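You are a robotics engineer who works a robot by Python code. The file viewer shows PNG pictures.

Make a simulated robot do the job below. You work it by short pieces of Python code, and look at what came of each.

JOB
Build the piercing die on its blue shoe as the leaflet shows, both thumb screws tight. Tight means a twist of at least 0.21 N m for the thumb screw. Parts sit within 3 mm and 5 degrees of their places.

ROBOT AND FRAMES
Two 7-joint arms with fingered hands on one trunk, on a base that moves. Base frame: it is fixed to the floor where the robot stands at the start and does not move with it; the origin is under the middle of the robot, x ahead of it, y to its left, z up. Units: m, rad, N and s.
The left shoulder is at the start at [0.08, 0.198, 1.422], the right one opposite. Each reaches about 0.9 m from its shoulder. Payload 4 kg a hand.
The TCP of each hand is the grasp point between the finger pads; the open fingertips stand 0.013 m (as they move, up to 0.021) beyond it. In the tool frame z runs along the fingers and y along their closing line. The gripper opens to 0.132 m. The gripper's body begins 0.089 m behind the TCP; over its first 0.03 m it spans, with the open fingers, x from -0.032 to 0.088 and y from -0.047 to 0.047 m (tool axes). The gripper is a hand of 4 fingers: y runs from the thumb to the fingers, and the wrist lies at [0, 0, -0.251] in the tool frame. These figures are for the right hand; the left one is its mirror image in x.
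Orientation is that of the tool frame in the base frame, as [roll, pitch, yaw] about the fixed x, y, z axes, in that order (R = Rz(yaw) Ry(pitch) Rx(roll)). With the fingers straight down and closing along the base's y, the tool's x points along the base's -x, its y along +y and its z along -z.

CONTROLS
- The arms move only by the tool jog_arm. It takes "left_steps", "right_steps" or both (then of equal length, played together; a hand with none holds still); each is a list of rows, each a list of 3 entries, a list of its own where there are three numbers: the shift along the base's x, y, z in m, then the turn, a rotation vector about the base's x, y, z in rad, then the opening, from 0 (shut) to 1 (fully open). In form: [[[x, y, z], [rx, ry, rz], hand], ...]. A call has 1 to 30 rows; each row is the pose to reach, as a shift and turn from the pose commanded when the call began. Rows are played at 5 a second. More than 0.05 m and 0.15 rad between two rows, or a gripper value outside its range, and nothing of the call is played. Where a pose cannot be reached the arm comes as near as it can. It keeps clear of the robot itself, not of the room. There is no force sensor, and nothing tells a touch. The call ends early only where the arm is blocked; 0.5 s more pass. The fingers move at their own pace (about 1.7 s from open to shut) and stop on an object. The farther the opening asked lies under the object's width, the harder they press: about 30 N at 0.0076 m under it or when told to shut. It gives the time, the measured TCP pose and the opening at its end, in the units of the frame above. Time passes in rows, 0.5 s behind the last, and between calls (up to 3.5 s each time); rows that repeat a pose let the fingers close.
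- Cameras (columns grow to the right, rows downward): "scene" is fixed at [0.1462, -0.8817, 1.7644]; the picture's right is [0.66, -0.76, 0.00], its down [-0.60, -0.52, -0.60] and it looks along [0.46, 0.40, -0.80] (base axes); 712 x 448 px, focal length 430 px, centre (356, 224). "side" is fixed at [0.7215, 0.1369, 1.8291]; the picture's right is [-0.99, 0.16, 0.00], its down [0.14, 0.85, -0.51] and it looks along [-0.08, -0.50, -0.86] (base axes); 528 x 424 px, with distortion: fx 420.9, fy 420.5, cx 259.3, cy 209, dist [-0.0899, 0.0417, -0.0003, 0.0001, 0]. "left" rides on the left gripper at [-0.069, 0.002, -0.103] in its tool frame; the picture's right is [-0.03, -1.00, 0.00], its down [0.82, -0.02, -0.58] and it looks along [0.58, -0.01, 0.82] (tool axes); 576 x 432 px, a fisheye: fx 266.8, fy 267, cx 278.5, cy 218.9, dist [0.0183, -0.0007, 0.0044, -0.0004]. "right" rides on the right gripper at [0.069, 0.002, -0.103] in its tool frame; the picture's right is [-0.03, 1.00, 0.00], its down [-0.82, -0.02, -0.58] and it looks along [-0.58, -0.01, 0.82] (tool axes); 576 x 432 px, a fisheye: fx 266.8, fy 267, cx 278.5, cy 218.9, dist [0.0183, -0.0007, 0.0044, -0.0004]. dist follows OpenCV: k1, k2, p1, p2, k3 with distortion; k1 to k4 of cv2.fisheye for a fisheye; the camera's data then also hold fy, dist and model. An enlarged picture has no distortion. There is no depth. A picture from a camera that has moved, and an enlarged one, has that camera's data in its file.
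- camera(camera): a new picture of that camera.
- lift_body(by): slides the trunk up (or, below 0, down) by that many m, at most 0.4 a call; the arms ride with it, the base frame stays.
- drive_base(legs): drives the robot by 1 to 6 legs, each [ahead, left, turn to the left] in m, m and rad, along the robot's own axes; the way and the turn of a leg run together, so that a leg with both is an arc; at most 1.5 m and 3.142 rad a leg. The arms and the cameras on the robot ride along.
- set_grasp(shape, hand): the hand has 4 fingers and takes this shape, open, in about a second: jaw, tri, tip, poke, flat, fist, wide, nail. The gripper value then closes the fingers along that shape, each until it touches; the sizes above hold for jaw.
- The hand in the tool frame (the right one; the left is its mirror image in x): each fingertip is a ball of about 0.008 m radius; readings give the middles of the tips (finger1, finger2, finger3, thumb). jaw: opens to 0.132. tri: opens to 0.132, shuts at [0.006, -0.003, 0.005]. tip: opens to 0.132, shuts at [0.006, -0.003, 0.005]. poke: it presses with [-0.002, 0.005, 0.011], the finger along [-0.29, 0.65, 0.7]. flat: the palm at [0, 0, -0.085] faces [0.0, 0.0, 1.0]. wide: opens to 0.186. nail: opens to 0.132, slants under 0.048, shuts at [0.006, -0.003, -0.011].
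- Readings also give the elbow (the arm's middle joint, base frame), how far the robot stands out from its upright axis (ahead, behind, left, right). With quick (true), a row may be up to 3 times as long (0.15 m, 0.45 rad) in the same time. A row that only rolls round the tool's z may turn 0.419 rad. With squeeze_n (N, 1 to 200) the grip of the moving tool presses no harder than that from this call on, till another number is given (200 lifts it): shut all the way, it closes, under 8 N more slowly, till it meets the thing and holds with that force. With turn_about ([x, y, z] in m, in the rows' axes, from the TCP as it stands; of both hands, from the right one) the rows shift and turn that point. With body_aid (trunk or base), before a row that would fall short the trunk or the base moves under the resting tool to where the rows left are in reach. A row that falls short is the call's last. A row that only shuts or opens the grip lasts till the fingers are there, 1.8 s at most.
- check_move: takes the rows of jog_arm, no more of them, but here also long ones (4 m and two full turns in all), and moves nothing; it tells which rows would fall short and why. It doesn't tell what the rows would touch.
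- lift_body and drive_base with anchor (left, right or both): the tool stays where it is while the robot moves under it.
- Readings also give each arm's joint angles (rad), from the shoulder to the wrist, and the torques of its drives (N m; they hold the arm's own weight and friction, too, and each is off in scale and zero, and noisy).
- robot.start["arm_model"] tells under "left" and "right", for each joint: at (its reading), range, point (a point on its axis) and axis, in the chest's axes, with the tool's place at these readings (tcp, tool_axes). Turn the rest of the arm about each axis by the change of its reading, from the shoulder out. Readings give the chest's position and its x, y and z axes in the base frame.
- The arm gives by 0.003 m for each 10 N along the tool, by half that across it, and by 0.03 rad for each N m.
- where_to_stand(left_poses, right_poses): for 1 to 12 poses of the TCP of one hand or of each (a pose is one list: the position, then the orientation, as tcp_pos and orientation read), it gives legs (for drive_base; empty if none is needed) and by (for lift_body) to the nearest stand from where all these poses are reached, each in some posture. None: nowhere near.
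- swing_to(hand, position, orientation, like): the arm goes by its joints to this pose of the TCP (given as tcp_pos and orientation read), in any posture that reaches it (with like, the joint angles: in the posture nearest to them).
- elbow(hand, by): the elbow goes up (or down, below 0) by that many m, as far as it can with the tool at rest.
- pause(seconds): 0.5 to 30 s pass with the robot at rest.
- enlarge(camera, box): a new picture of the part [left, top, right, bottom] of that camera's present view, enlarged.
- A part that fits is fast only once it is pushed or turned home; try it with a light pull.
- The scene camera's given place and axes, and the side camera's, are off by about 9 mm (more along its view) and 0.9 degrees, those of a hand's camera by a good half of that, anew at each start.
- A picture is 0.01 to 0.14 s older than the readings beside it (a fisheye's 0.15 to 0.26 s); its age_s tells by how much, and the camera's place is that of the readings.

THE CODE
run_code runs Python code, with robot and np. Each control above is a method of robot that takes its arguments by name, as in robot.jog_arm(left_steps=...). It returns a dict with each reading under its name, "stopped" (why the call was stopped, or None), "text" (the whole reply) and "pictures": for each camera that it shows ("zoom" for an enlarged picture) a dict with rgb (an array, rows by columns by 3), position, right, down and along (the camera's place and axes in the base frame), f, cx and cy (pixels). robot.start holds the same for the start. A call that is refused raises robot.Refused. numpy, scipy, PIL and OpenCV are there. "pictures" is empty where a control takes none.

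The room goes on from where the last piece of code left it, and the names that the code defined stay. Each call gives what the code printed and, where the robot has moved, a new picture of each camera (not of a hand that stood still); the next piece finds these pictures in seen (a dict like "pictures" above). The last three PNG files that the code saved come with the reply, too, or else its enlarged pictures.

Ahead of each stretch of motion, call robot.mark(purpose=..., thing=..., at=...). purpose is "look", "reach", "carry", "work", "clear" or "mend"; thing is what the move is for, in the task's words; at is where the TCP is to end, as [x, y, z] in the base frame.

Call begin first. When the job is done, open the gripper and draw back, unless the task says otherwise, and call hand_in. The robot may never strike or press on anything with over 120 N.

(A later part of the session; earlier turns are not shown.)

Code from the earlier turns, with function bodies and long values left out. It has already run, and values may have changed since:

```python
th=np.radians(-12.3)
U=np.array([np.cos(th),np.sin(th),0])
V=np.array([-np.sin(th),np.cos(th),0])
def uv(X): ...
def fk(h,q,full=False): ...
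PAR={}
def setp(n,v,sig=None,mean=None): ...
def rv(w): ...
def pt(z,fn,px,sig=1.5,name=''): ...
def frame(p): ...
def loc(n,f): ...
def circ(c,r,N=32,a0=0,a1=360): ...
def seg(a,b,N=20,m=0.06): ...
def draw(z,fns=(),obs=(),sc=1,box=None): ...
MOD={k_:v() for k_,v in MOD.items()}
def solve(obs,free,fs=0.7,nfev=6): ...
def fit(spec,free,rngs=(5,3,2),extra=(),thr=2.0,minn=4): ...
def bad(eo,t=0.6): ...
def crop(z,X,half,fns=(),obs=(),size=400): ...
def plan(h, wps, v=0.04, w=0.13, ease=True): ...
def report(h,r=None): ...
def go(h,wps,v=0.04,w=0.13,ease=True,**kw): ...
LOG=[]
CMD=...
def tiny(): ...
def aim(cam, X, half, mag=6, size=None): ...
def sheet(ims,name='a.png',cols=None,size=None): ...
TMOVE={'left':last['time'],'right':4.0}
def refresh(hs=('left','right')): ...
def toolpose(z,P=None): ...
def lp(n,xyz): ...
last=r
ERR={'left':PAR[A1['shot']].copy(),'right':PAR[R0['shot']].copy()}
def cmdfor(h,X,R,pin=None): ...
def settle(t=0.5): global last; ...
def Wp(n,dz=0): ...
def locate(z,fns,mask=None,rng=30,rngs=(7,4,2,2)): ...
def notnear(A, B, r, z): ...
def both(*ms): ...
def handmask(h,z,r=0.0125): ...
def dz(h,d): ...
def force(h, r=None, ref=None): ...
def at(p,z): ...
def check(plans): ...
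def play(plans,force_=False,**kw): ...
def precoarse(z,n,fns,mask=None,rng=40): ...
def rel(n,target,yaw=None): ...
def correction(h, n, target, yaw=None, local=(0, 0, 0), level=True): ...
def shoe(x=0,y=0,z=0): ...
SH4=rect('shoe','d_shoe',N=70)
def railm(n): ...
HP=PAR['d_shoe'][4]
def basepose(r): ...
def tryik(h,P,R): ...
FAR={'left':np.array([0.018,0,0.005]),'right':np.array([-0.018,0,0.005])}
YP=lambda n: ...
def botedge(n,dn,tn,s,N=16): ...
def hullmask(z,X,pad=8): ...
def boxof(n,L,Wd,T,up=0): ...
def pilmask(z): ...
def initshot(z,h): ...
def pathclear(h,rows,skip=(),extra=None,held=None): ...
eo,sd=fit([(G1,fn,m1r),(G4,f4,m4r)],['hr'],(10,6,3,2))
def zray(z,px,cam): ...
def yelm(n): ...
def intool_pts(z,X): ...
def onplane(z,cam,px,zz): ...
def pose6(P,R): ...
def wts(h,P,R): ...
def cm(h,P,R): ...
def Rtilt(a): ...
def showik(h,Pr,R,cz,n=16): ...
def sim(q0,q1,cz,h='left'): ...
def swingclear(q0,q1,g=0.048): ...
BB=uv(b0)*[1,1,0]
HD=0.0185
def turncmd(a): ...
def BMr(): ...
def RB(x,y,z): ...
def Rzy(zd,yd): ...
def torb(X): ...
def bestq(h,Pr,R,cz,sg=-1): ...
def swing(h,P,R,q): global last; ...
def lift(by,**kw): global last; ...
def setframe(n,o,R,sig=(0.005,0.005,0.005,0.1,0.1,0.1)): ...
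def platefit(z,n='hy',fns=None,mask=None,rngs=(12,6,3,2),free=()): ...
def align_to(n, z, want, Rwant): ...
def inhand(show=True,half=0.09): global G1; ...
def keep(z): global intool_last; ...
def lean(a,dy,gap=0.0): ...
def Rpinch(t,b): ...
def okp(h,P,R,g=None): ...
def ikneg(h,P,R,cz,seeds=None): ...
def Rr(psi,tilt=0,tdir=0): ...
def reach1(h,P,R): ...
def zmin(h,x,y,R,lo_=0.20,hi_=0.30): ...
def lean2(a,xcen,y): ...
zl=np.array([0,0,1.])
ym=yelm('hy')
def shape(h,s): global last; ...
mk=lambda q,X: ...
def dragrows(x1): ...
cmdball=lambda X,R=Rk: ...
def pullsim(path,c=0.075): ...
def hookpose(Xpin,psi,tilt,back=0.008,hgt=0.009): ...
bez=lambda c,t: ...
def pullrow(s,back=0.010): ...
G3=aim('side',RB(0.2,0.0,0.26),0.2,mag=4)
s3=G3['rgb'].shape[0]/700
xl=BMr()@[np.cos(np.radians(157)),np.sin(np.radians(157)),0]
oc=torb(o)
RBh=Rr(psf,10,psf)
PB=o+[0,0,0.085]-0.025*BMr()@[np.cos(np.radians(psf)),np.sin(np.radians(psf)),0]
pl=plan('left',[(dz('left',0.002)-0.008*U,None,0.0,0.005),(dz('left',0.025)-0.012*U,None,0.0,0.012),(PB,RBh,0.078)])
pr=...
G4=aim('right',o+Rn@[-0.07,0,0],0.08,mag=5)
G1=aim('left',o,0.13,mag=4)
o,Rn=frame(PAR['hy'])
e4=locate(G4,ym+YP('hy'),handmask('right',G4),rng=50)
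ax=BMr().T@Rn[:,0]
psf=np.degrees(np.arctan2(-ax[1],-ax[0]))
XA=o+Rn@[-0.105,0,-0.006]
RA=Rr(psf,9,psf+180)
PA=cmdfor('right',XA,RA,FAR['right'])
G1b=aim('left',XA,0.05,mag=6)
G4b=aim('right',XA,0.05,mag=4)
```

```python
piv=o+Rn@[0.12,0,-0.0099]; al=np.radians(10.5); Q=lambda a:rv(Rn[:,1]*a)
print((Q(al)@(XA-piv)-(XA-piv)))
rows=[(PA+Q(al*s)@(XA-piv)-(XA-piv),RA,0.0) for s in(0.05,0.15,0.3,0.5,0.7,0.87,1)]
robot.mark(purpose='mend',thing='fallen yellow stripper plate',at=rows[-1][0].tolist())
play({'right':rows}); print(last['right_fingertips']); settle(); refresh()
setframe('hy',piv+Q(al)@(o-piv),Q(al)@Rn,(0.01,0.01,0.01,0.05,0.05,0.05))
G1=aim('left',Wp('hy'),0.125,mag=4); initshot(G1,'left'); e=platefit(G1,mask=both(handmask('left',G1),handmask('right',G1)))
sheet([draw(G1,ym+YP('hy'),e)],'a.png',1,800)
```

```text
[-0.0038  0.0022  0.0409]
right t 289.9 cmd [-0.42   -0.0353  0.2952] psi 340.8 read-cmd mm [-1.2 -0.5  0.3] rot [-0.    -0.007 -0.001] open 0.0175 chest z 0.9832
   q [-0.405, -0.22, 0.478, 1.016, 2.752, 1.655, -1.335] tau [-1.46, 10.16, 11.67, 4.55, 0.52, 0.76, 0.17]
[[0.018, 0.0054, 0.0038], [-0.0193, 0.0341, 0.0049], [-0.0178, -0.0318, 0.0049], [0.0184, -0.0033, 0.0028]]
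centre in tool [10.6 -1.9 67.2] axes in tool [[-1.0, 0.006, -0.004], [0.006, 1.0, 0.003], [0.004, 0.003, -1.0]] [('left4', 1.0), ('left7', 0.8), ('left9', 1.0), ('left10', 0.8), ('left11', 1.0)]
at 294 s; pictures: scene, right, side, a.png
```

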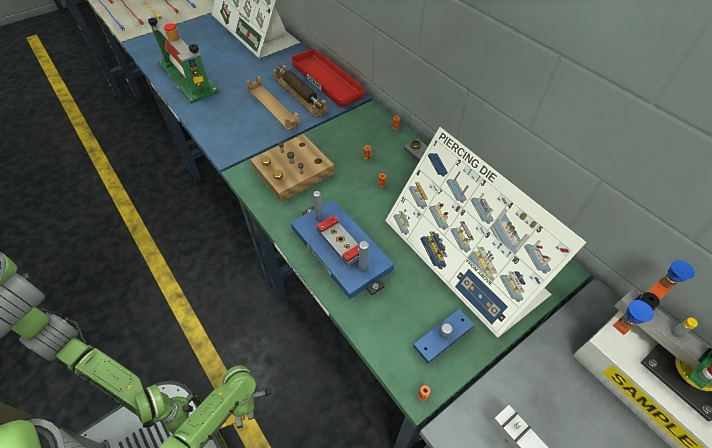

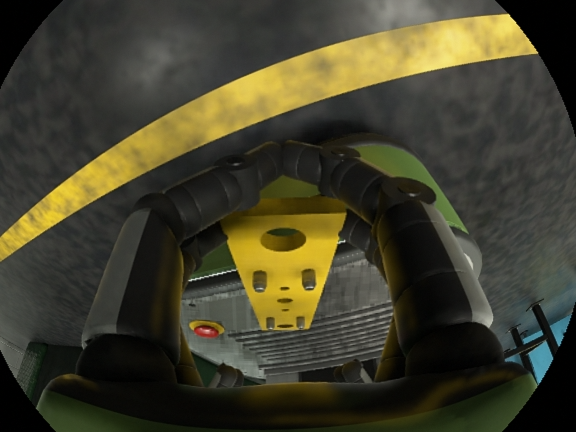

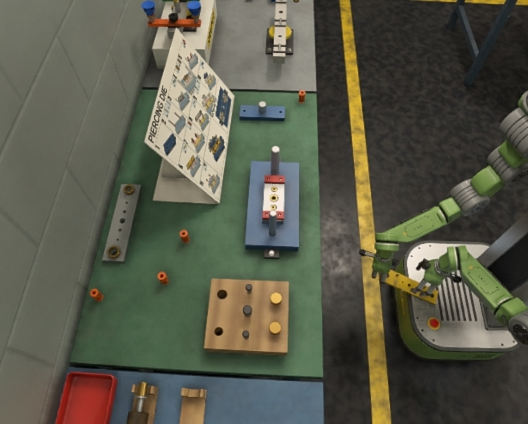

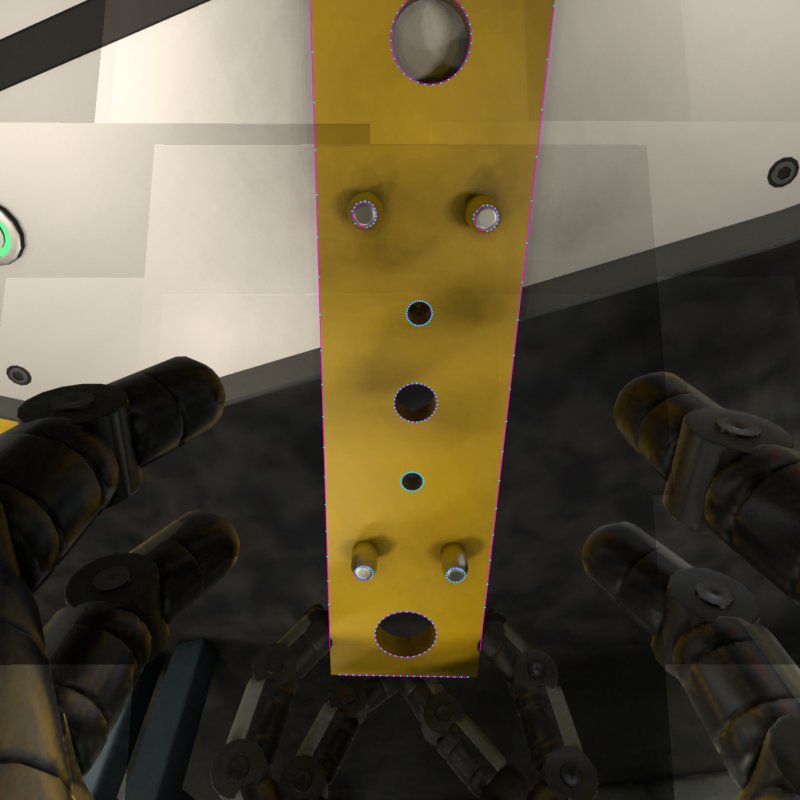

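```python
RW2=np.array([[-1,0,0],[0,1,0],[0,0,-1.]])
P1_,R1_=align_to('hy',G1,[-0.0005,0,-0.002],RW2); ref=last
robot.mark(purpose='mend',thing='fallen yellow stripper plate',at=P1_.tolist())
go('left',[(P1_-R1_[:,2]*0.03,R1_,0.072,0.02),(P1_,None,None,0.008)])
play({'left':[(P1_,R1_,0.0)]*2},squeeze_n=30); print(last['left_fingertips'],last['right_fingertips'],force('left',ref=ref))
refresh(['left']); G1=aim('left',Wp('hy'),0.08,mag=4); initshot(G1,'left'); e=platefit(G1,mask=both(handmask('left',G1),handmask('right',G1))); keep(G1)
sheet([draw(G1,ym+YP('hy'),e)],'a.png',1,800)
```

```text
left t 296.0 cmd [-0.5349  0.0039  0.2771] psi 340.8 read-cmd mm [-0.7 -0.2  1. ] rot [ 0.    -0.005 -0.   ] open 0.0715 chest z 0.9832
   q [-1.087, -0.648, 0.834, 0.929, 0.164, -1.159, -0.445] tau [2.51, 0.24, 8.12, 5.28, -0.38, 0.22, -0.02]
left t 298.5 cmd [-0.5349  0.0039  0.2771] psi 340.8 read-cmd mm [-0.9  0.   1. ] rot [ 0.    -0.003 -0.   ] open 0.0515 chest z 0.9831
   q [-1.084, -0.649, 0.834, 0.929, 0.169, -1.157, -0.452] tau [2.96, 1.46, 9.84, 6.51, -0.69, 0.09, -0.02]
[[-0.0184, 0.034, 0.0047], [0.0183, 0.0335, 0.0054], [0.0173, -0.0327, 0.0053], [-0.0194, -0.0323, 0.0051]] [[0.018, 0.0054, 0.0038], [-0.0193, 0.0341, 0.0049], [-0.0177, -0.0345, 0.0051], [0.0184, -0.0033, 0.0028]] [-3.8677  1.1337 -0.4143]
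centre in tool [ 0.9  0.7 -2.8] axes in tool [[-1.0, 0.0, 0.008], [0.0, 1.0, -0.003], [-0.008, -0.003, -1.0]] [('left6', 1.0), ('left7', 0.9), ('left8', 0.9), ('left11', 0.9)]
at 301 s; pictures: scene, left, side, a.png
```

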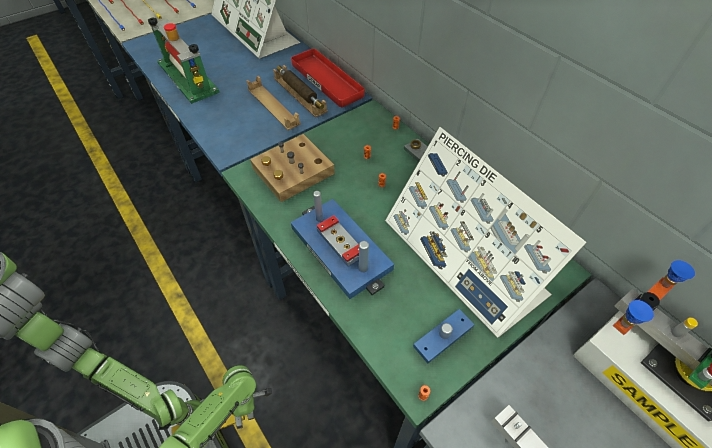

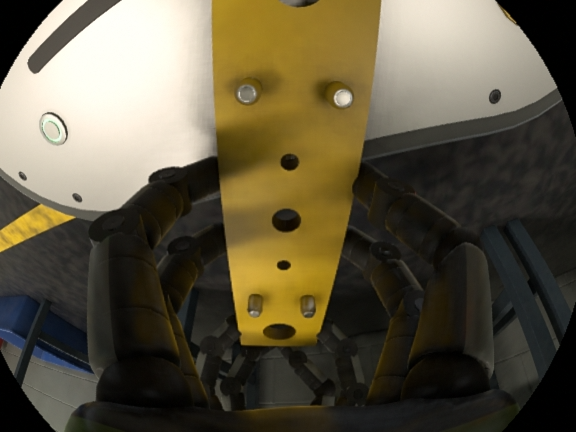

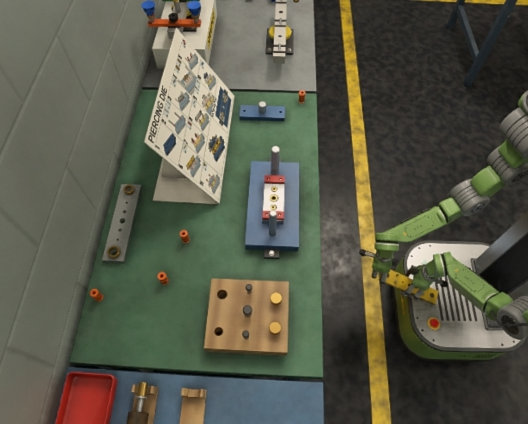

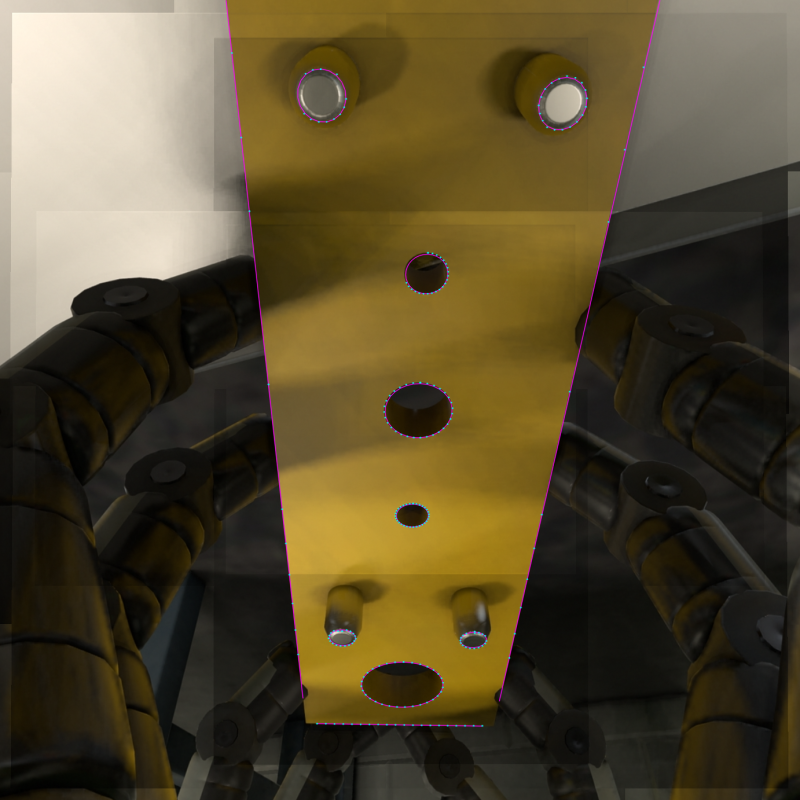

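```python
fw=BMr()@[np.cos(np.radians(psf)),np.sin(np.radians(psf)),0]
robot.mark(purpose='mend',thing='fallen yellow stripper plate',at=(CMD['left'][0]+[0,0,0.02]).tolist())
p,R,_=CMD['right']; play({'right':[(p,R,0.08)]}); print(last['right_fingertips'],last['left_fingertips'])
pr=plan('right',[(p+0.05*fw+[0,0,0.015],None,0.08,0.02),(RB(0.41,-0.15,0.40),Rr(305),0.09),(RB(0.42,-0.21,0.52),Rr(265),0.10)])
pl=[CMD['left']]*3+plan('left',[(dz('left',0.015),Rr(psf),0.0,0.004)],w=0.03)
play({'left':pl,'right':pr}); print(force('left',ref=ref))
def inhand(half=0.08):
    global G1
    refresh(['left']); old=intool_last; p,R=CMD['left'][:2]; G1=aim('left',p+ERR['left'][3:],half,mag=4); initshot(G1,'left'); p,R=toolpose(G1); setframe('hy',p+R@old[0],R@old[1])
    e=platefit(G1,rngs=(8,4,2)); keep(G1); print(last['left_fingertips']); tiny()
inhand()
```

```text
right t 302.0 cmd [-0.42   -0.0353  0.2952] psi 340.8 read-cmd mm [-1.7  0.3  0.3] rot [ 0.001 -0.002 -0.003] open 0.0791 chest z 0.9831
   q [-0.403, -0.223, 0.483, 1.018, 2.751, 1.665, -1.34] tau [-1.07, 9.01, 10.03, 3.82, 0.15, 0.3, 0.14]
[[0.0185, 0.0473, 0.0053], [-0.0184, 0.0492, 0.005], [-0.0182, -0.0491, 0.0046], [0.0178, -0.0485, 0.0052]] [[-0.0184, 0.034, 0.0047], [0.0183, 0.0335, 0.0054], [0.0173, -0.0327, 0.0053], [-0.0194, -0.0323, 0.0051]]
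left t 305.7 cmd [-0.5349  0.0039  0.2921] psi 340.8 read-cmd mm [-1.  -1.4  1.3] rot [ 0.005 -0.003 -0.002] open 0.0515 chest z 0.9831
   q [-0.969, -0.595, 0.906, 0.866, 0.391, -1.393, -0.56] tau [2.1, 4.11, 12.34, 7.81, -0.29, 0.09, 0.01]
right t 305.7 cmd [-0.3388 -0.1895  0.52  ] psi 266.1 read-cmd mm [-1.4 -2.9  0.8] rot [-0.001 -0.004 -0.002] open 0.0992 chest z 0.9831
   q [0.045, -0.475, 0.991, 1.388, 2.203, 2.438, -0.895] tau [-1.28, 8.16, 13.03, 4.41, 0.03, 0.17, 0.14]
[-2.7219  3.3931 -5.1463]
centre in tool [ 0.8  0.7 -2.5] axes in tool [[-1.0, 0.001, 0.009], [0.001, 1.0, -0.0], [-0.009, -0.0, -1.0]] [('left6', 0.9), ('left7', 1.0), ('left8', 0.7), ('left9', 1.2), ('left11', 0.6), ('left12', 0.7)]
[[-0.0184, 0.034, 0.0047], [0.0183, 0.0335, 0.0054], [0.0173, -0.0327, 0.0053], [-0.0194, -0.0323, 0.0051]]
at 306 s; pictures: scene, right, left, side, t.png
```

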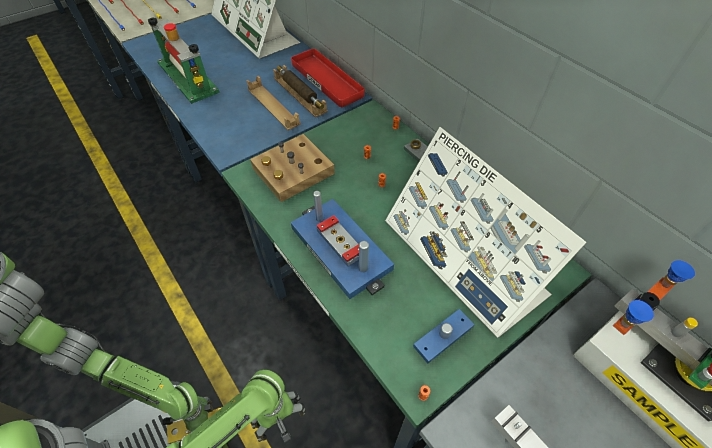

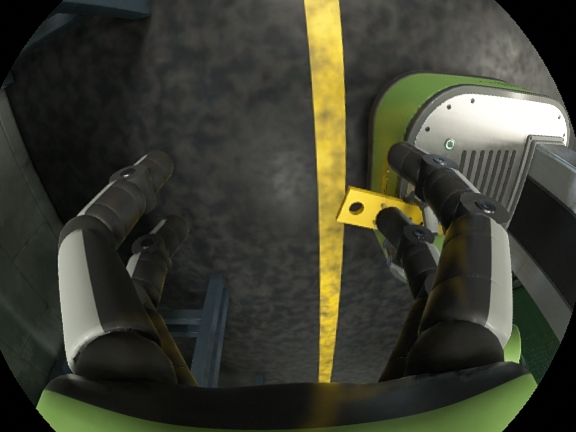

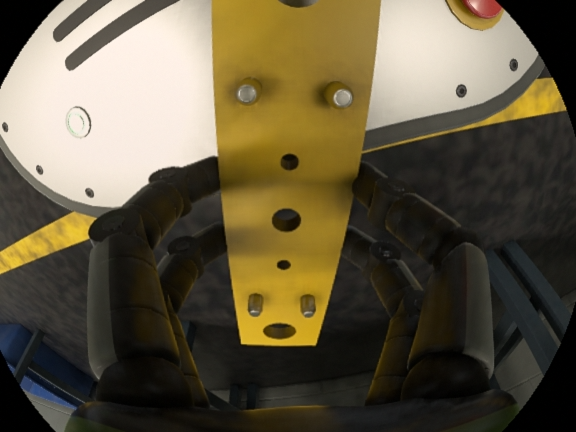

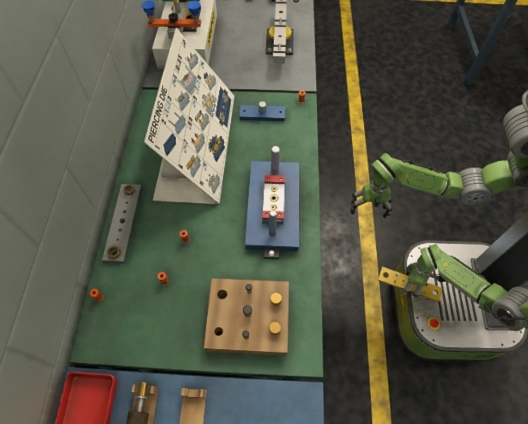

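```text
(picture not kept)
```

```python
robot.mark(purpose='mend',thing='fallen yellow stripper plate',at=RB(0.365,0.025,0.99).tolist())
go('left',[(RB(0.25,0.0,0.36),Rr(330),None),(RB(0.365,0.025,0.545),Rr(270),None)],v=0.025,w=0.1)
lift(0.225); lift(0.22); inhand()
```

```text
left t 309.1 cmd [-0.3981  0.0445  0.545 ] psi 271.1 read-cmd mm [0.4 0.  2.1] rot [-0.     0.003 -0.004] open 0.0515 chest z 0.9851
   q [-0.546, -0.702, 1.428, 1.108, 0.86, -2.325, -1.742] tau [2.81, 7.26, 16.4, 8.87, -0.32, 0.15, -0.07]
[] None
left t 312.3 cmd [-0.3981  0.0445  0.77  ] psi 271.1 read-cmd mm [ 1.9 -0.9  0.4] rot [-0.001  0.005  0.002] open 0.0515 chest z 1.2059
   q [-0.548, -0.696, 1.422, 1.121, 0.874, -2.344, -1.723] tau [2.48, 6.31, 16.62, 9.31, -0.2, 0.02, 0.01]
right t 312.3 cmd [-0.3388 -0.1895  0.745 ] psi 266.1 read-cmd mm [ 0.6 -1.9 -1.2] rot [ 0.001 -0.002  0.   ] open 0.0992 chest z 1.2059
   q [0.045, -0.51, 1.063, 1.337, 2.22, 2.416, -0.878] tau [-1.31, 7.64, 13.53, 4.67, 0.02, 0.24, 0.1]
[] None
left t 315.9 cmd [-0.3981  0.0445  0.99  ] psi 271.1 read-cmd mm [ 1.8 -0.6 -0.4] rot [-0.001  0.005 -0.   ] open 0.0515 chest z 1.4243
   q [-0.546, -0.705, 1.44, 1.107, 0.867, -2.335, -1.731] tau [2.35, 6.2, 16.83, 9.15, -0.15, -0.02, 0.05]
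right t 315.9 cmd [-0.3388 -0.1895  0.965 ] psi 266.1 read-cmd mm [ 0.4 -2.4  0.2] rot [ 0.001 -0.002  0.002] open 0.0992 chest z 1.4243
   q [0.047, -0.513, 1.072, 1.337, 2.217, 2.421, -0.885] tau [-1.34, 7.61, 13.61, 4.76, 0.0, 0.25, 0.09]
centre in tool [ 0.9  0.7 -2.1] axes in tool [[-1.0, 0.002, 0.008], [0.002, 1.0, 0.003], [-0.008, 0.003, -1.0]] [('left6', 0.9), ('left7', 1.5), ('left8', 0.7), ('left11', 1.1), ('left12', 1.1)]
[[-0.0184, 0.034, 0.0047], [0.0183, 0.0335, 0.0054], [0.0173, -0.0327, 0.0053], [-0.0194, -0.0323, 0.0051]]
at 316 s; pictures: scene, right, left, side, t.png
```

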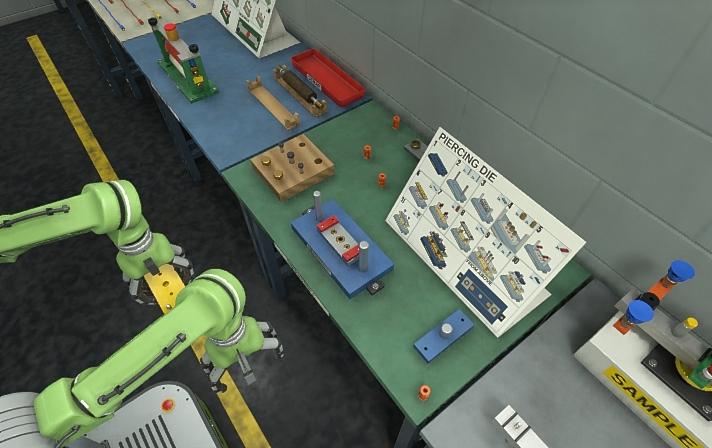

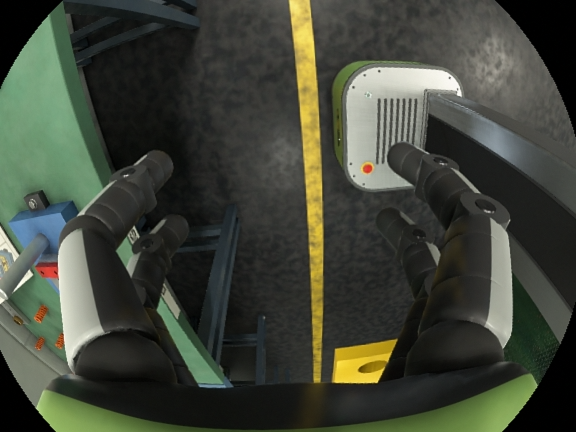

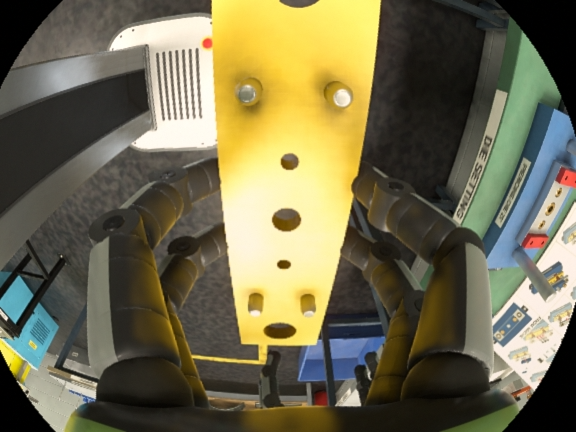

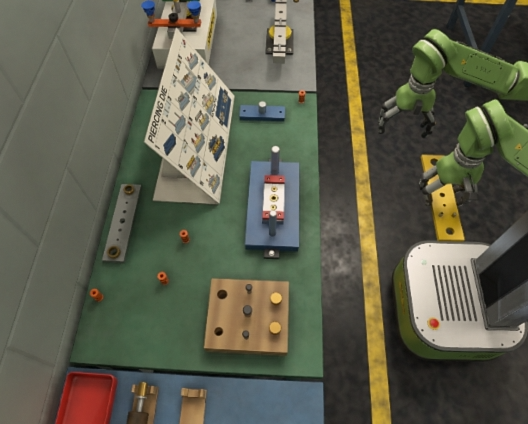

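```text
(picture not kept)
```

```python
def drive(du,dv,turn=0.0):
    global last,BB,HD
    x0=np.array(last['robot x, y, heading']); b0,h0=basepose(last); Rb=rv([0,0,h0]); d=du*U+dv*V; l=Rb.T@d
    r=robot.drive_base(legs=[[float(l[0]),float(l[1]),float(turn)]]); last=r; x1=np.array(r['robot x, y, heading']); b1,h1=basepose(r); Q=rv([0,0,h1-h0])
    print('asked',du,dv,'moved',uv(np.r_[x1[:2],0])-uv(np.r_[x0[:2],0]),'turn',round(h1-h0,4),r['stopped'])
    for h in CMD:
        CMD[h]=(np.r_[x1[:2],0]+Q@(CMD[h][0]-np.r_[x0[:2],0]),Q@CMD[h][1],CMD[h][2]); TMOVE[h]=r['time']; report(h)
    BB=uv(np.r_[x1[:2],0]); HD=h1-th
    LOG.append((r['time'],dict(CMD),{k:v for k,v in r.items() if k!='pictures'}))
    if r['stopped']: raise RuntimeError(r['stopped'])
robot.mark(purpose='carry',thing='yellow stripper plate',at=at(shoe(),0.99).tolist())
d=uv(shoe())-uv(CMD['left'][0]); drive(d[0],d[1]); settle(1.0); print(BB,HD); report('left'); report('right')
refresh(); XY=shoe(0,0,0.12)
G1=aim('left',XY,0.125,mag=4); G4=aim('right',shoe(-0.02,0,0.06),0.13,mag=5); G3=aim('side',XY-[0,0,0.02],0.15); G5=aim('scene',XY-[0,0,0.02],0.16); initshot(G1,'left'); initshot(G4,'right')
sheet([draw(z,SH4+MOD['pA']+MOD['pB']) for z in(G1,G4,G3,G5)],'a.png',2,900)
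```

```text
asked 0.40356088386432937 -0.04970509929399279 moved [ 0.412  -0.0504  0.    ] turn -0.0047 None
left t 319.3 cmd [ 0.014  -0.0076  0.99  ] psi 270.8 read-cmd mm [ 0.3 -0.4  0.9] rot [-0.     0.005  0.002] open 0.0514 chest z 1.4236
   q [-0.546, -0.705, 1.442, 1.107, 0.869, -2.337, -1.73] tau [1.77, 6.42, 16.66, 9.33, -0.3, 0.04, 0.03]
right t 319.3 cmd [ 0.0722 -0.2418  0.965 ] psi 265.8 read-cmd mm [ 0.1 -1.4 -1.2] rot [-0.    -0.004 -0.001] open 0.0992 chest z 1.4236
   q [0.044, -0.513, 1.072, 1.337, 2.215, 2.423, -0.881] tau [-1.2, 7.7, 13.48, 4.69, 0.04, 0.25, 0.1]
[-0.3509 -0.0351  0.    ] 0.014436195198232887
left t 320.3 cmd [ 0.014  -0.0076  0.99  ] psi 270.8 read-cmd mm [-0.7 -0.5  1.9] rot [-0.     0.004  0.002] open 0.0514 chest z 1.4226
   q [-0.546, -0.707, 1.442, 1.107, 0.869, -2.337, -1.728] tau [2.43, 7.16, 16.5, 8.83, -0.23, 0.06, 0.0]
right t 320.3 cmd [ 0.0722 -0.2418  0.965 ] psi 265.8 read-cmd mm [-2.2 -2.2  0.2] rot [-0.001 -0.006 -0.001] open 0.0992 chest z 1.4226
   q [0.044, -0.515, 1.072, 1.339, 2.215, 2.423, -0.881] tau [-1.39, 8.68, 13.33, 4.45, 0.06, 0.14, 0.16]
at 320 s; pictures: scene, right, left, side, a.png
```

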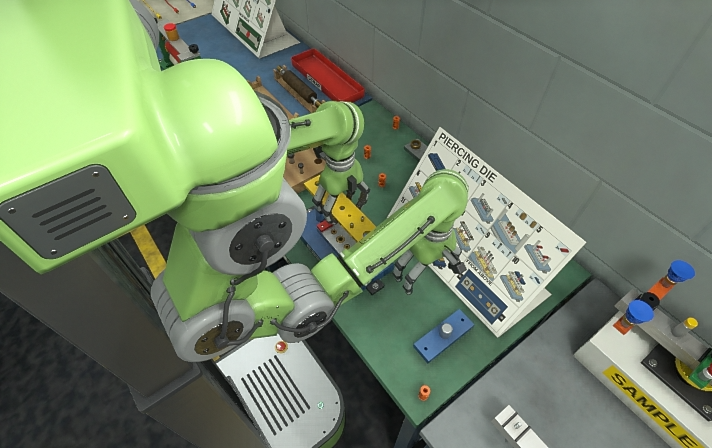

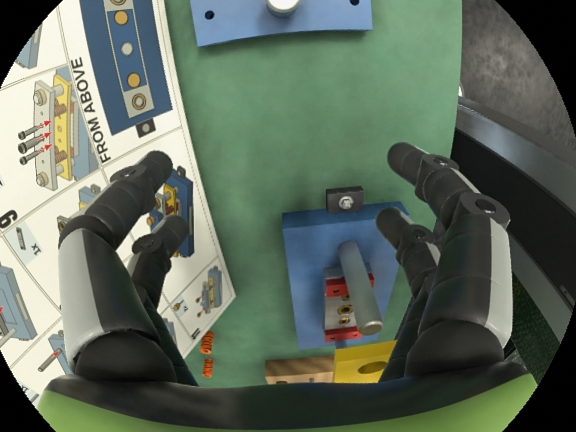

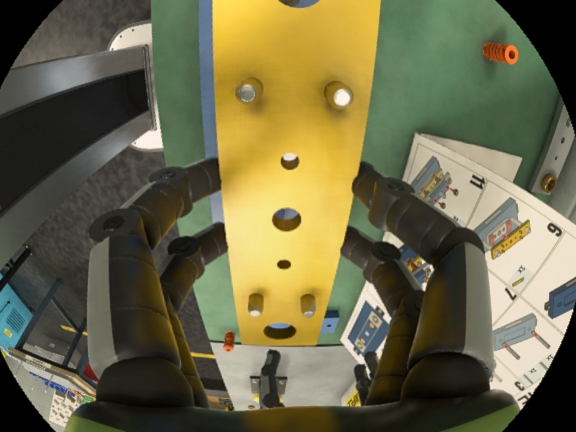

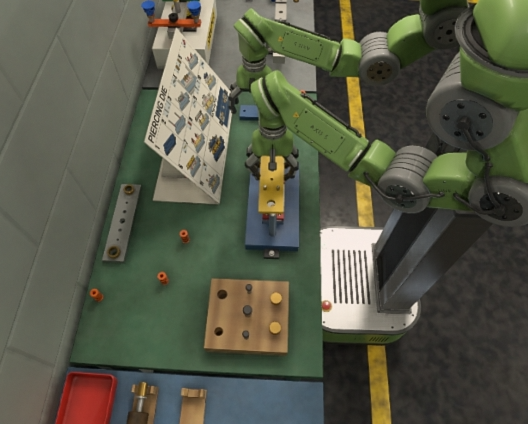

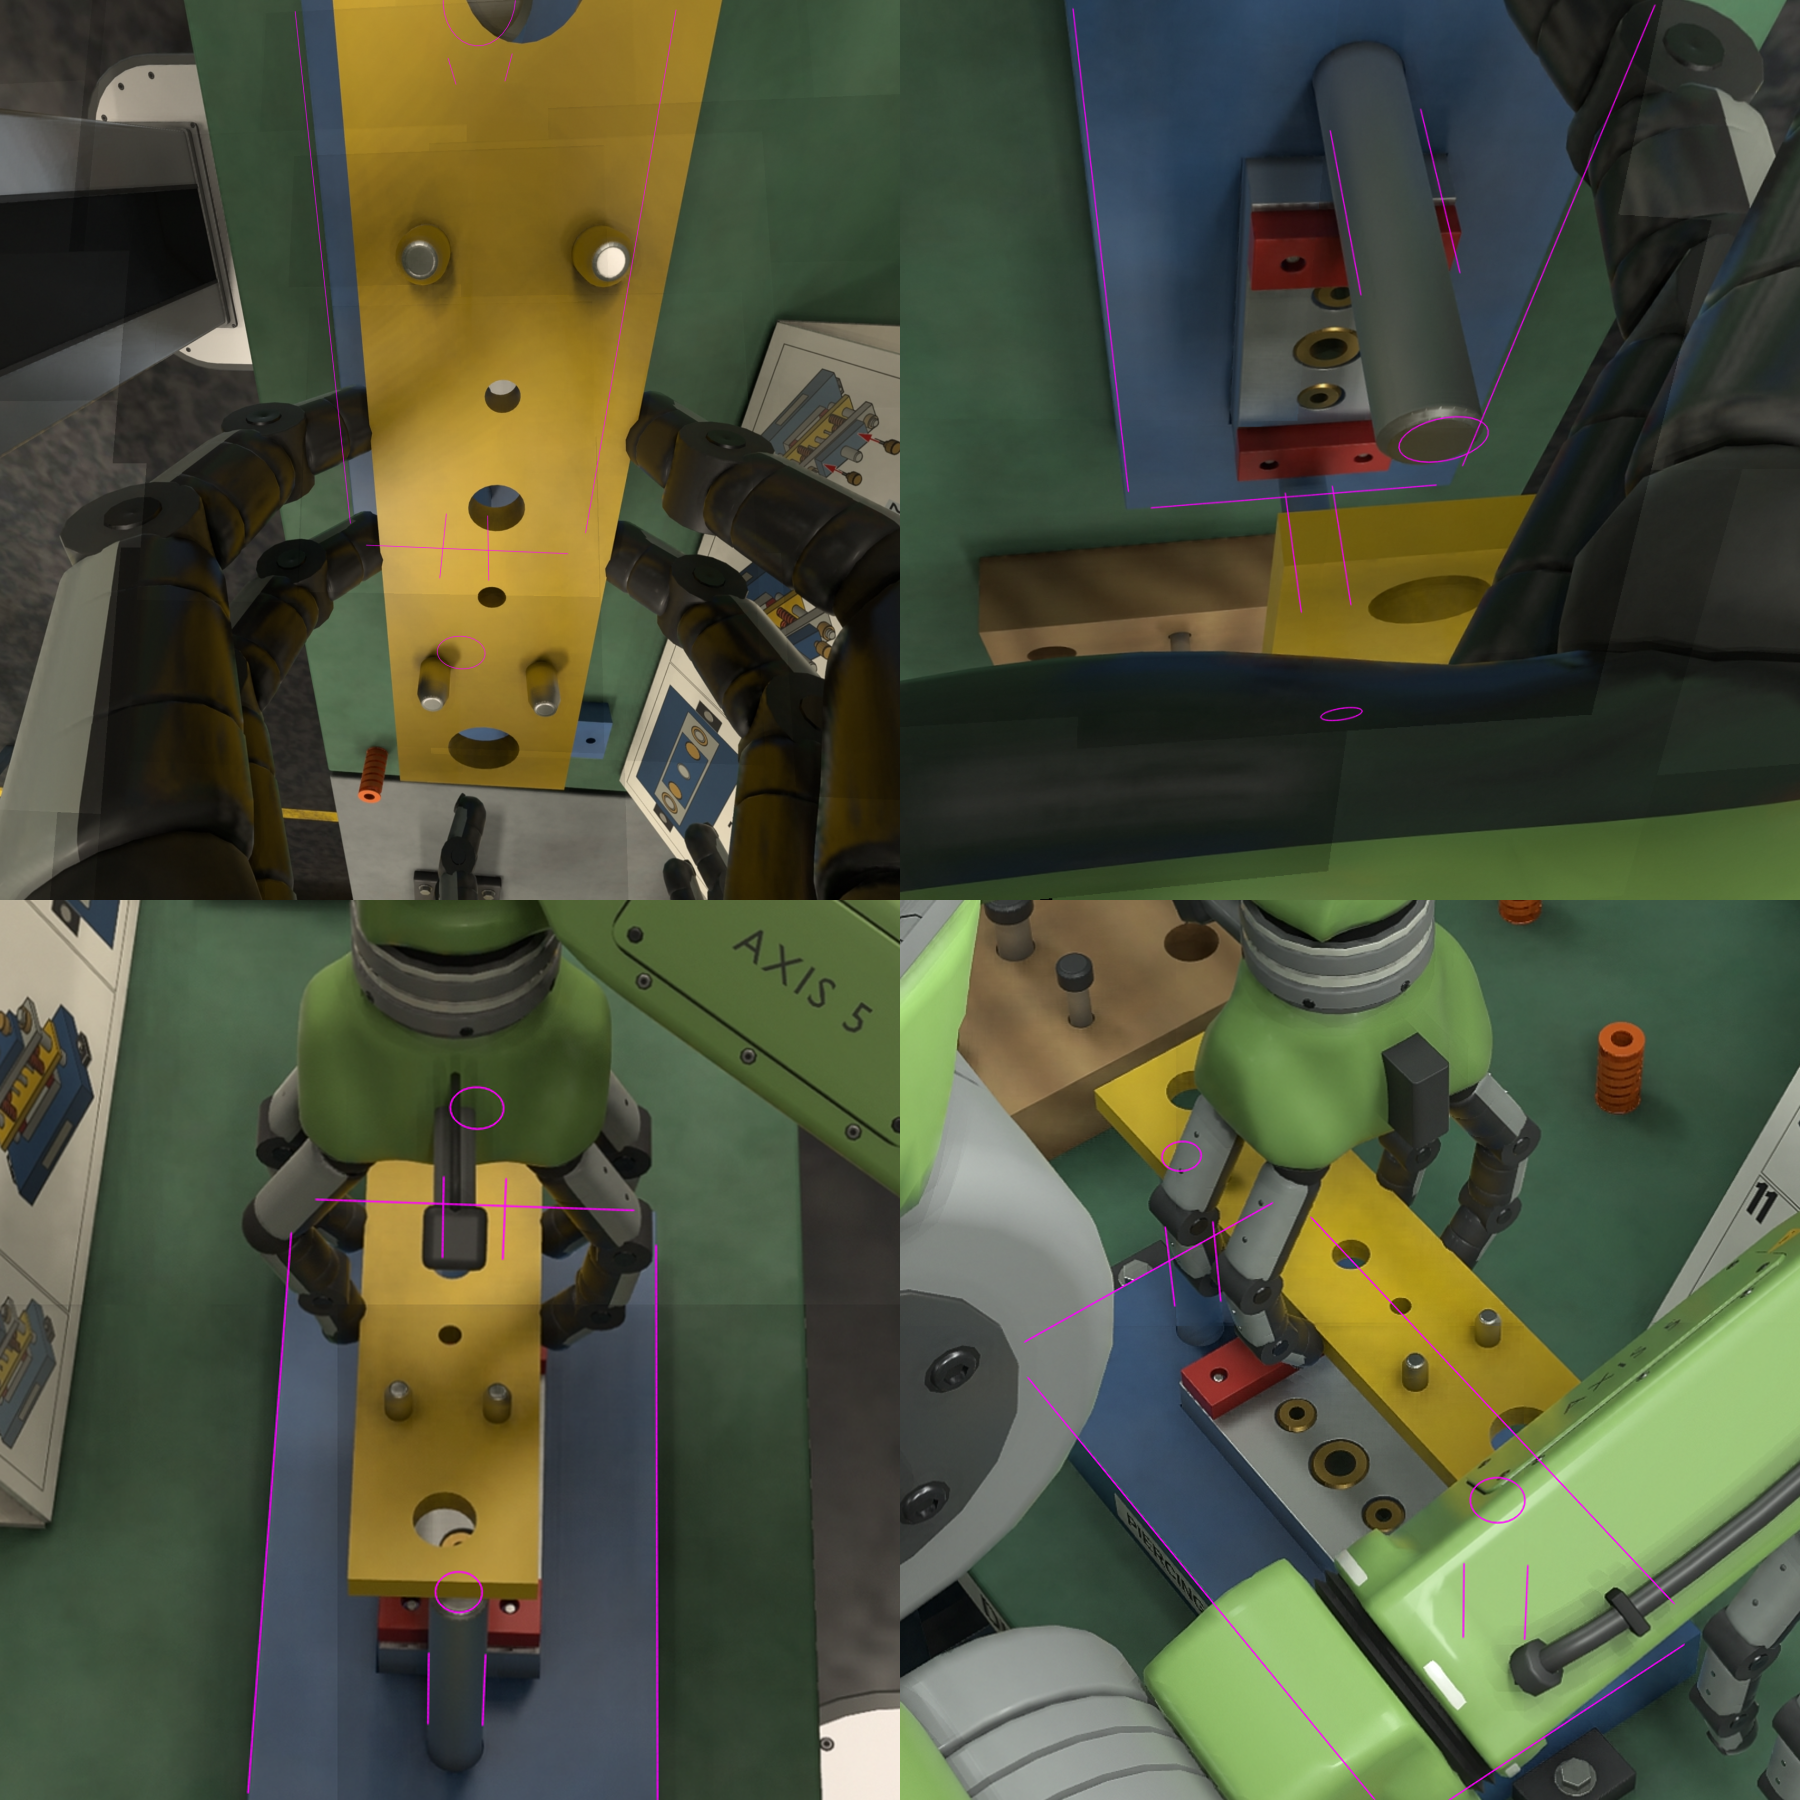

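```python
def armmask(h,z,r=0.055):
    P,R,pts,axs=fk(h,last[h+'_joint angles'],True); Rc0=np.array(last['chest axes']).T; c=CMD[h][0]+ERR[h][3:]-Rc0@P; Wd=c+pts@Rc0.T; T=c+Rc0@P; Rt=Rc0@R
    return both(notnear(Wd[3],Wd[5],r,z),notnear(Wd[2],Wd[3],r+0.02,z),notnear(Wd[1],Wd[2],r+0.03,z),notnear(Wd[5],T-0.12*Rt[:,2],0.052,z))
def occl(z): 
    ms=[handmask('left',z),handmask('right',z)]
    if z.get('cam') in('side','scene'): ms+=[armmask('left',z),armmask('right',z)]
    return both(*ms)
def plate_edges(n,dn,tn,z):
    o,R=frame(PAR[n]); c=(z['position']-o)@R; out=[]
    if abs(c[1])>PAR[dn][1]/2+0.02: out.append(botedge(n,dn,tn,np.sign(c[1]),24))
    if abs(c[0])>PAR[dn][0]/2+0.02:
        s=np.sign(c[0]); out.append(loc(n,lambda P:seg([s*P[dn][0]/2,-P[dn][1]/2,-P[tn][0]],[s*P[dn][0]/2,P[dn][1]/2,-P[tn][0]],16)))
    return out
def meas_plate(n,model,dn,tn,zs,first=(20,10,5,3,2)):
    global e4,eo
    e4=locate(G4,MOD['dieS']+SH4+railm('railR'),both(handmask('right',G4),pilmask(G4),hullmask(G4,boxof(n,0.26,0.08,0.025,0.015))),rng=40); ERR['right']=PAR[G4['shot']].copy()
    spec=[(z,model+plate_edges(n,dn,tn,z),occl(z)) for z in zs]
    for z,f,m in spec[:1]: precoarse(z,n,f,m,rng=25)
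    eo,sd=fit(spec,[n],first); print(np.round(sd[n]*1000,2),bad(eo)); rel(n,shoe(0,0,0.106),PAR['shoe'][3]); return spec
p,R=CMD['left'][:2]; setframe('hy',p+R@intool_last[0],R@intool_last[1],(0.005,0.005,0.005,0.02,0.02,0.02)); print(PAR['hy'],G3.get('cam'))
spec=meas_plate('hy',ym+YP('hy'),'d_yel','t_yel',[G3,G5,G4],(10,5,3,2))
sheet([draw(z,f+MOD['pA']+MOD['pB'],eo) for z,f,m in spec],'a.png',3,660)
```

```text
[ 0.0133 -0.0085  0.9921  1.587   0.0077 -0.0027] side
locate ('right', 319.3) [ 3.9  0.1 -8.5 -5.2 -2.   0.1] sd [0.9 1.3 0.8 0.2 0.2 0.4] n 188 med 0.40 coarse [-8  1]
[0.05 0.05 0.04 0.62 0.46 2.28] [('side9', 0.7), ('side10', 0.9), ('scene0', 1.8), ('scene6', 1.1), ('scene8', 1.3), ('scene11', 1.1), ('right12', 0.9)]
hy - target mm [ 6.06 -4.34 36.45] yaw 0.0094 tilt [0.0052 0.012 ]
at 320 s; pictures: a.png
```

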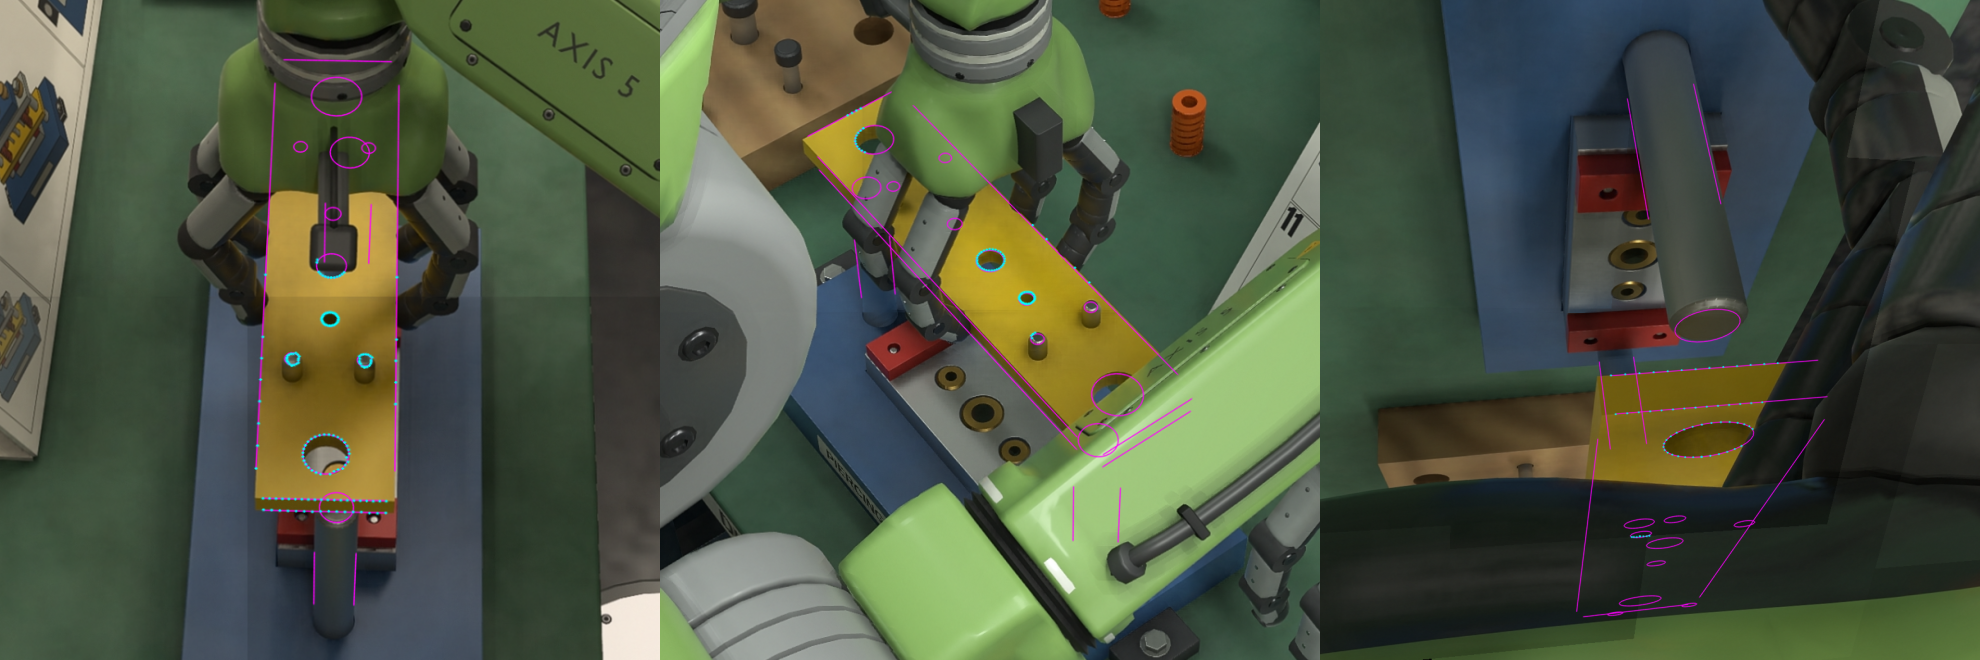

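```python
PAR['hy'][5]=0.004
ERR['left']=np.r_[0,0,0,Wp('hy')-(CMD['left'][0]+CMD['left'][1]@intool_last[0])]
P1_,R1_=correction('left','hy',shoe(0,0,0.106+0.0139),PAR['shoe'][3])
robot.mark(purpose='carry',thing='yellow stripper plate',at=P1_.tolist())
go('left',[(P1_+[0,0,0.008],R1_,None,0.008),(P1_,None,None,0.004)]); settle(); refresh()
XY=shoe(0,0,0.11)
G1=aim('left',XY+0.02*V,0.125,mag=4); G4=aim('right',shoe(-0.04,0,0.06),0.12,mag=5); G3=aim('side',XY-[0,0,0.02],0.14); G5=aim('scene',XY-[0,0,0.02],0.15); initshot(G1,'left'); initshot(G4,'right')
setframe('hy',shoe(0,0,0.12),frame(PAR['shoe'])[1],(0.003,0.003,0.003,0.01,0.01,0.005))
spec=meas_plate('hy',ym+YP('hy'),'d_yel','t_yel',[G3,G5,G4],(6,4,3,2))
PT2=[loc(n,lambda P,n=n:circ([0,0,-0.002],P['d_'+n][0],48)) for n in('pA','pB')]
sheet([crop(G3,shoe(HP,0,0.11),0.035,ym+MOD['pB']+PT2,eo,600),crop(G4,shoe(-HP,0,0.105),0.04,ym+MOD['pA']+PT2,eo,600),crop(G5,shoe(-HP,0,0.11),0.035,ym+MOD['pA'],eo,600),aim('left',shoe(HP*0.95,0,0.115),0.025),aim('left',shoe(-HP,0,0.115),0.03),crop(G5,shoe(HP,0,0.11),0.035,ym+MOD['pB'],eo,600)],'a.png',3,600)
```

```text
left t 322.7 cmd [ 0.0079 -0.0033  0.9674] psi 270.3 read-cmd mm [-1.5  0.5 -0.4] rot [-0.     0.002  0.001] open 0.0514 chest z 1.4226
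   q [-0.545, -0.721, 1.365, 1.157, 0.813, -2.253, -1.796] tau [2.43, 6.71, 16.11, 8.96, -0.24, 0.07, 0.0]
locate ('right', 319.3) [ 2.7 -3.9 -9.  -5.9 -1.5  0.3] sd [1.  1.3 1.  0.2 0.2 0.4] n 152 med 0.28 coarse [ 1 -1]
[0.03 0.06 0.03 0.45 0.44 1.84] [('side6', 1.2), ('side7', 0.6), ('side10', 1.1), ('side13', 1.1), ('scene6', 1.5), ('scene8', 1.3), ('right6', 0.8), ('right7', 1.3), ('right11', 1.6), ('right12', 0.6)]
hy - target mm [-0.83  0.44 13.18] yaw -0.0043 tilt [-0.0005  0.0014]
at 323 s; pictures: scene, left, side, a.png
```

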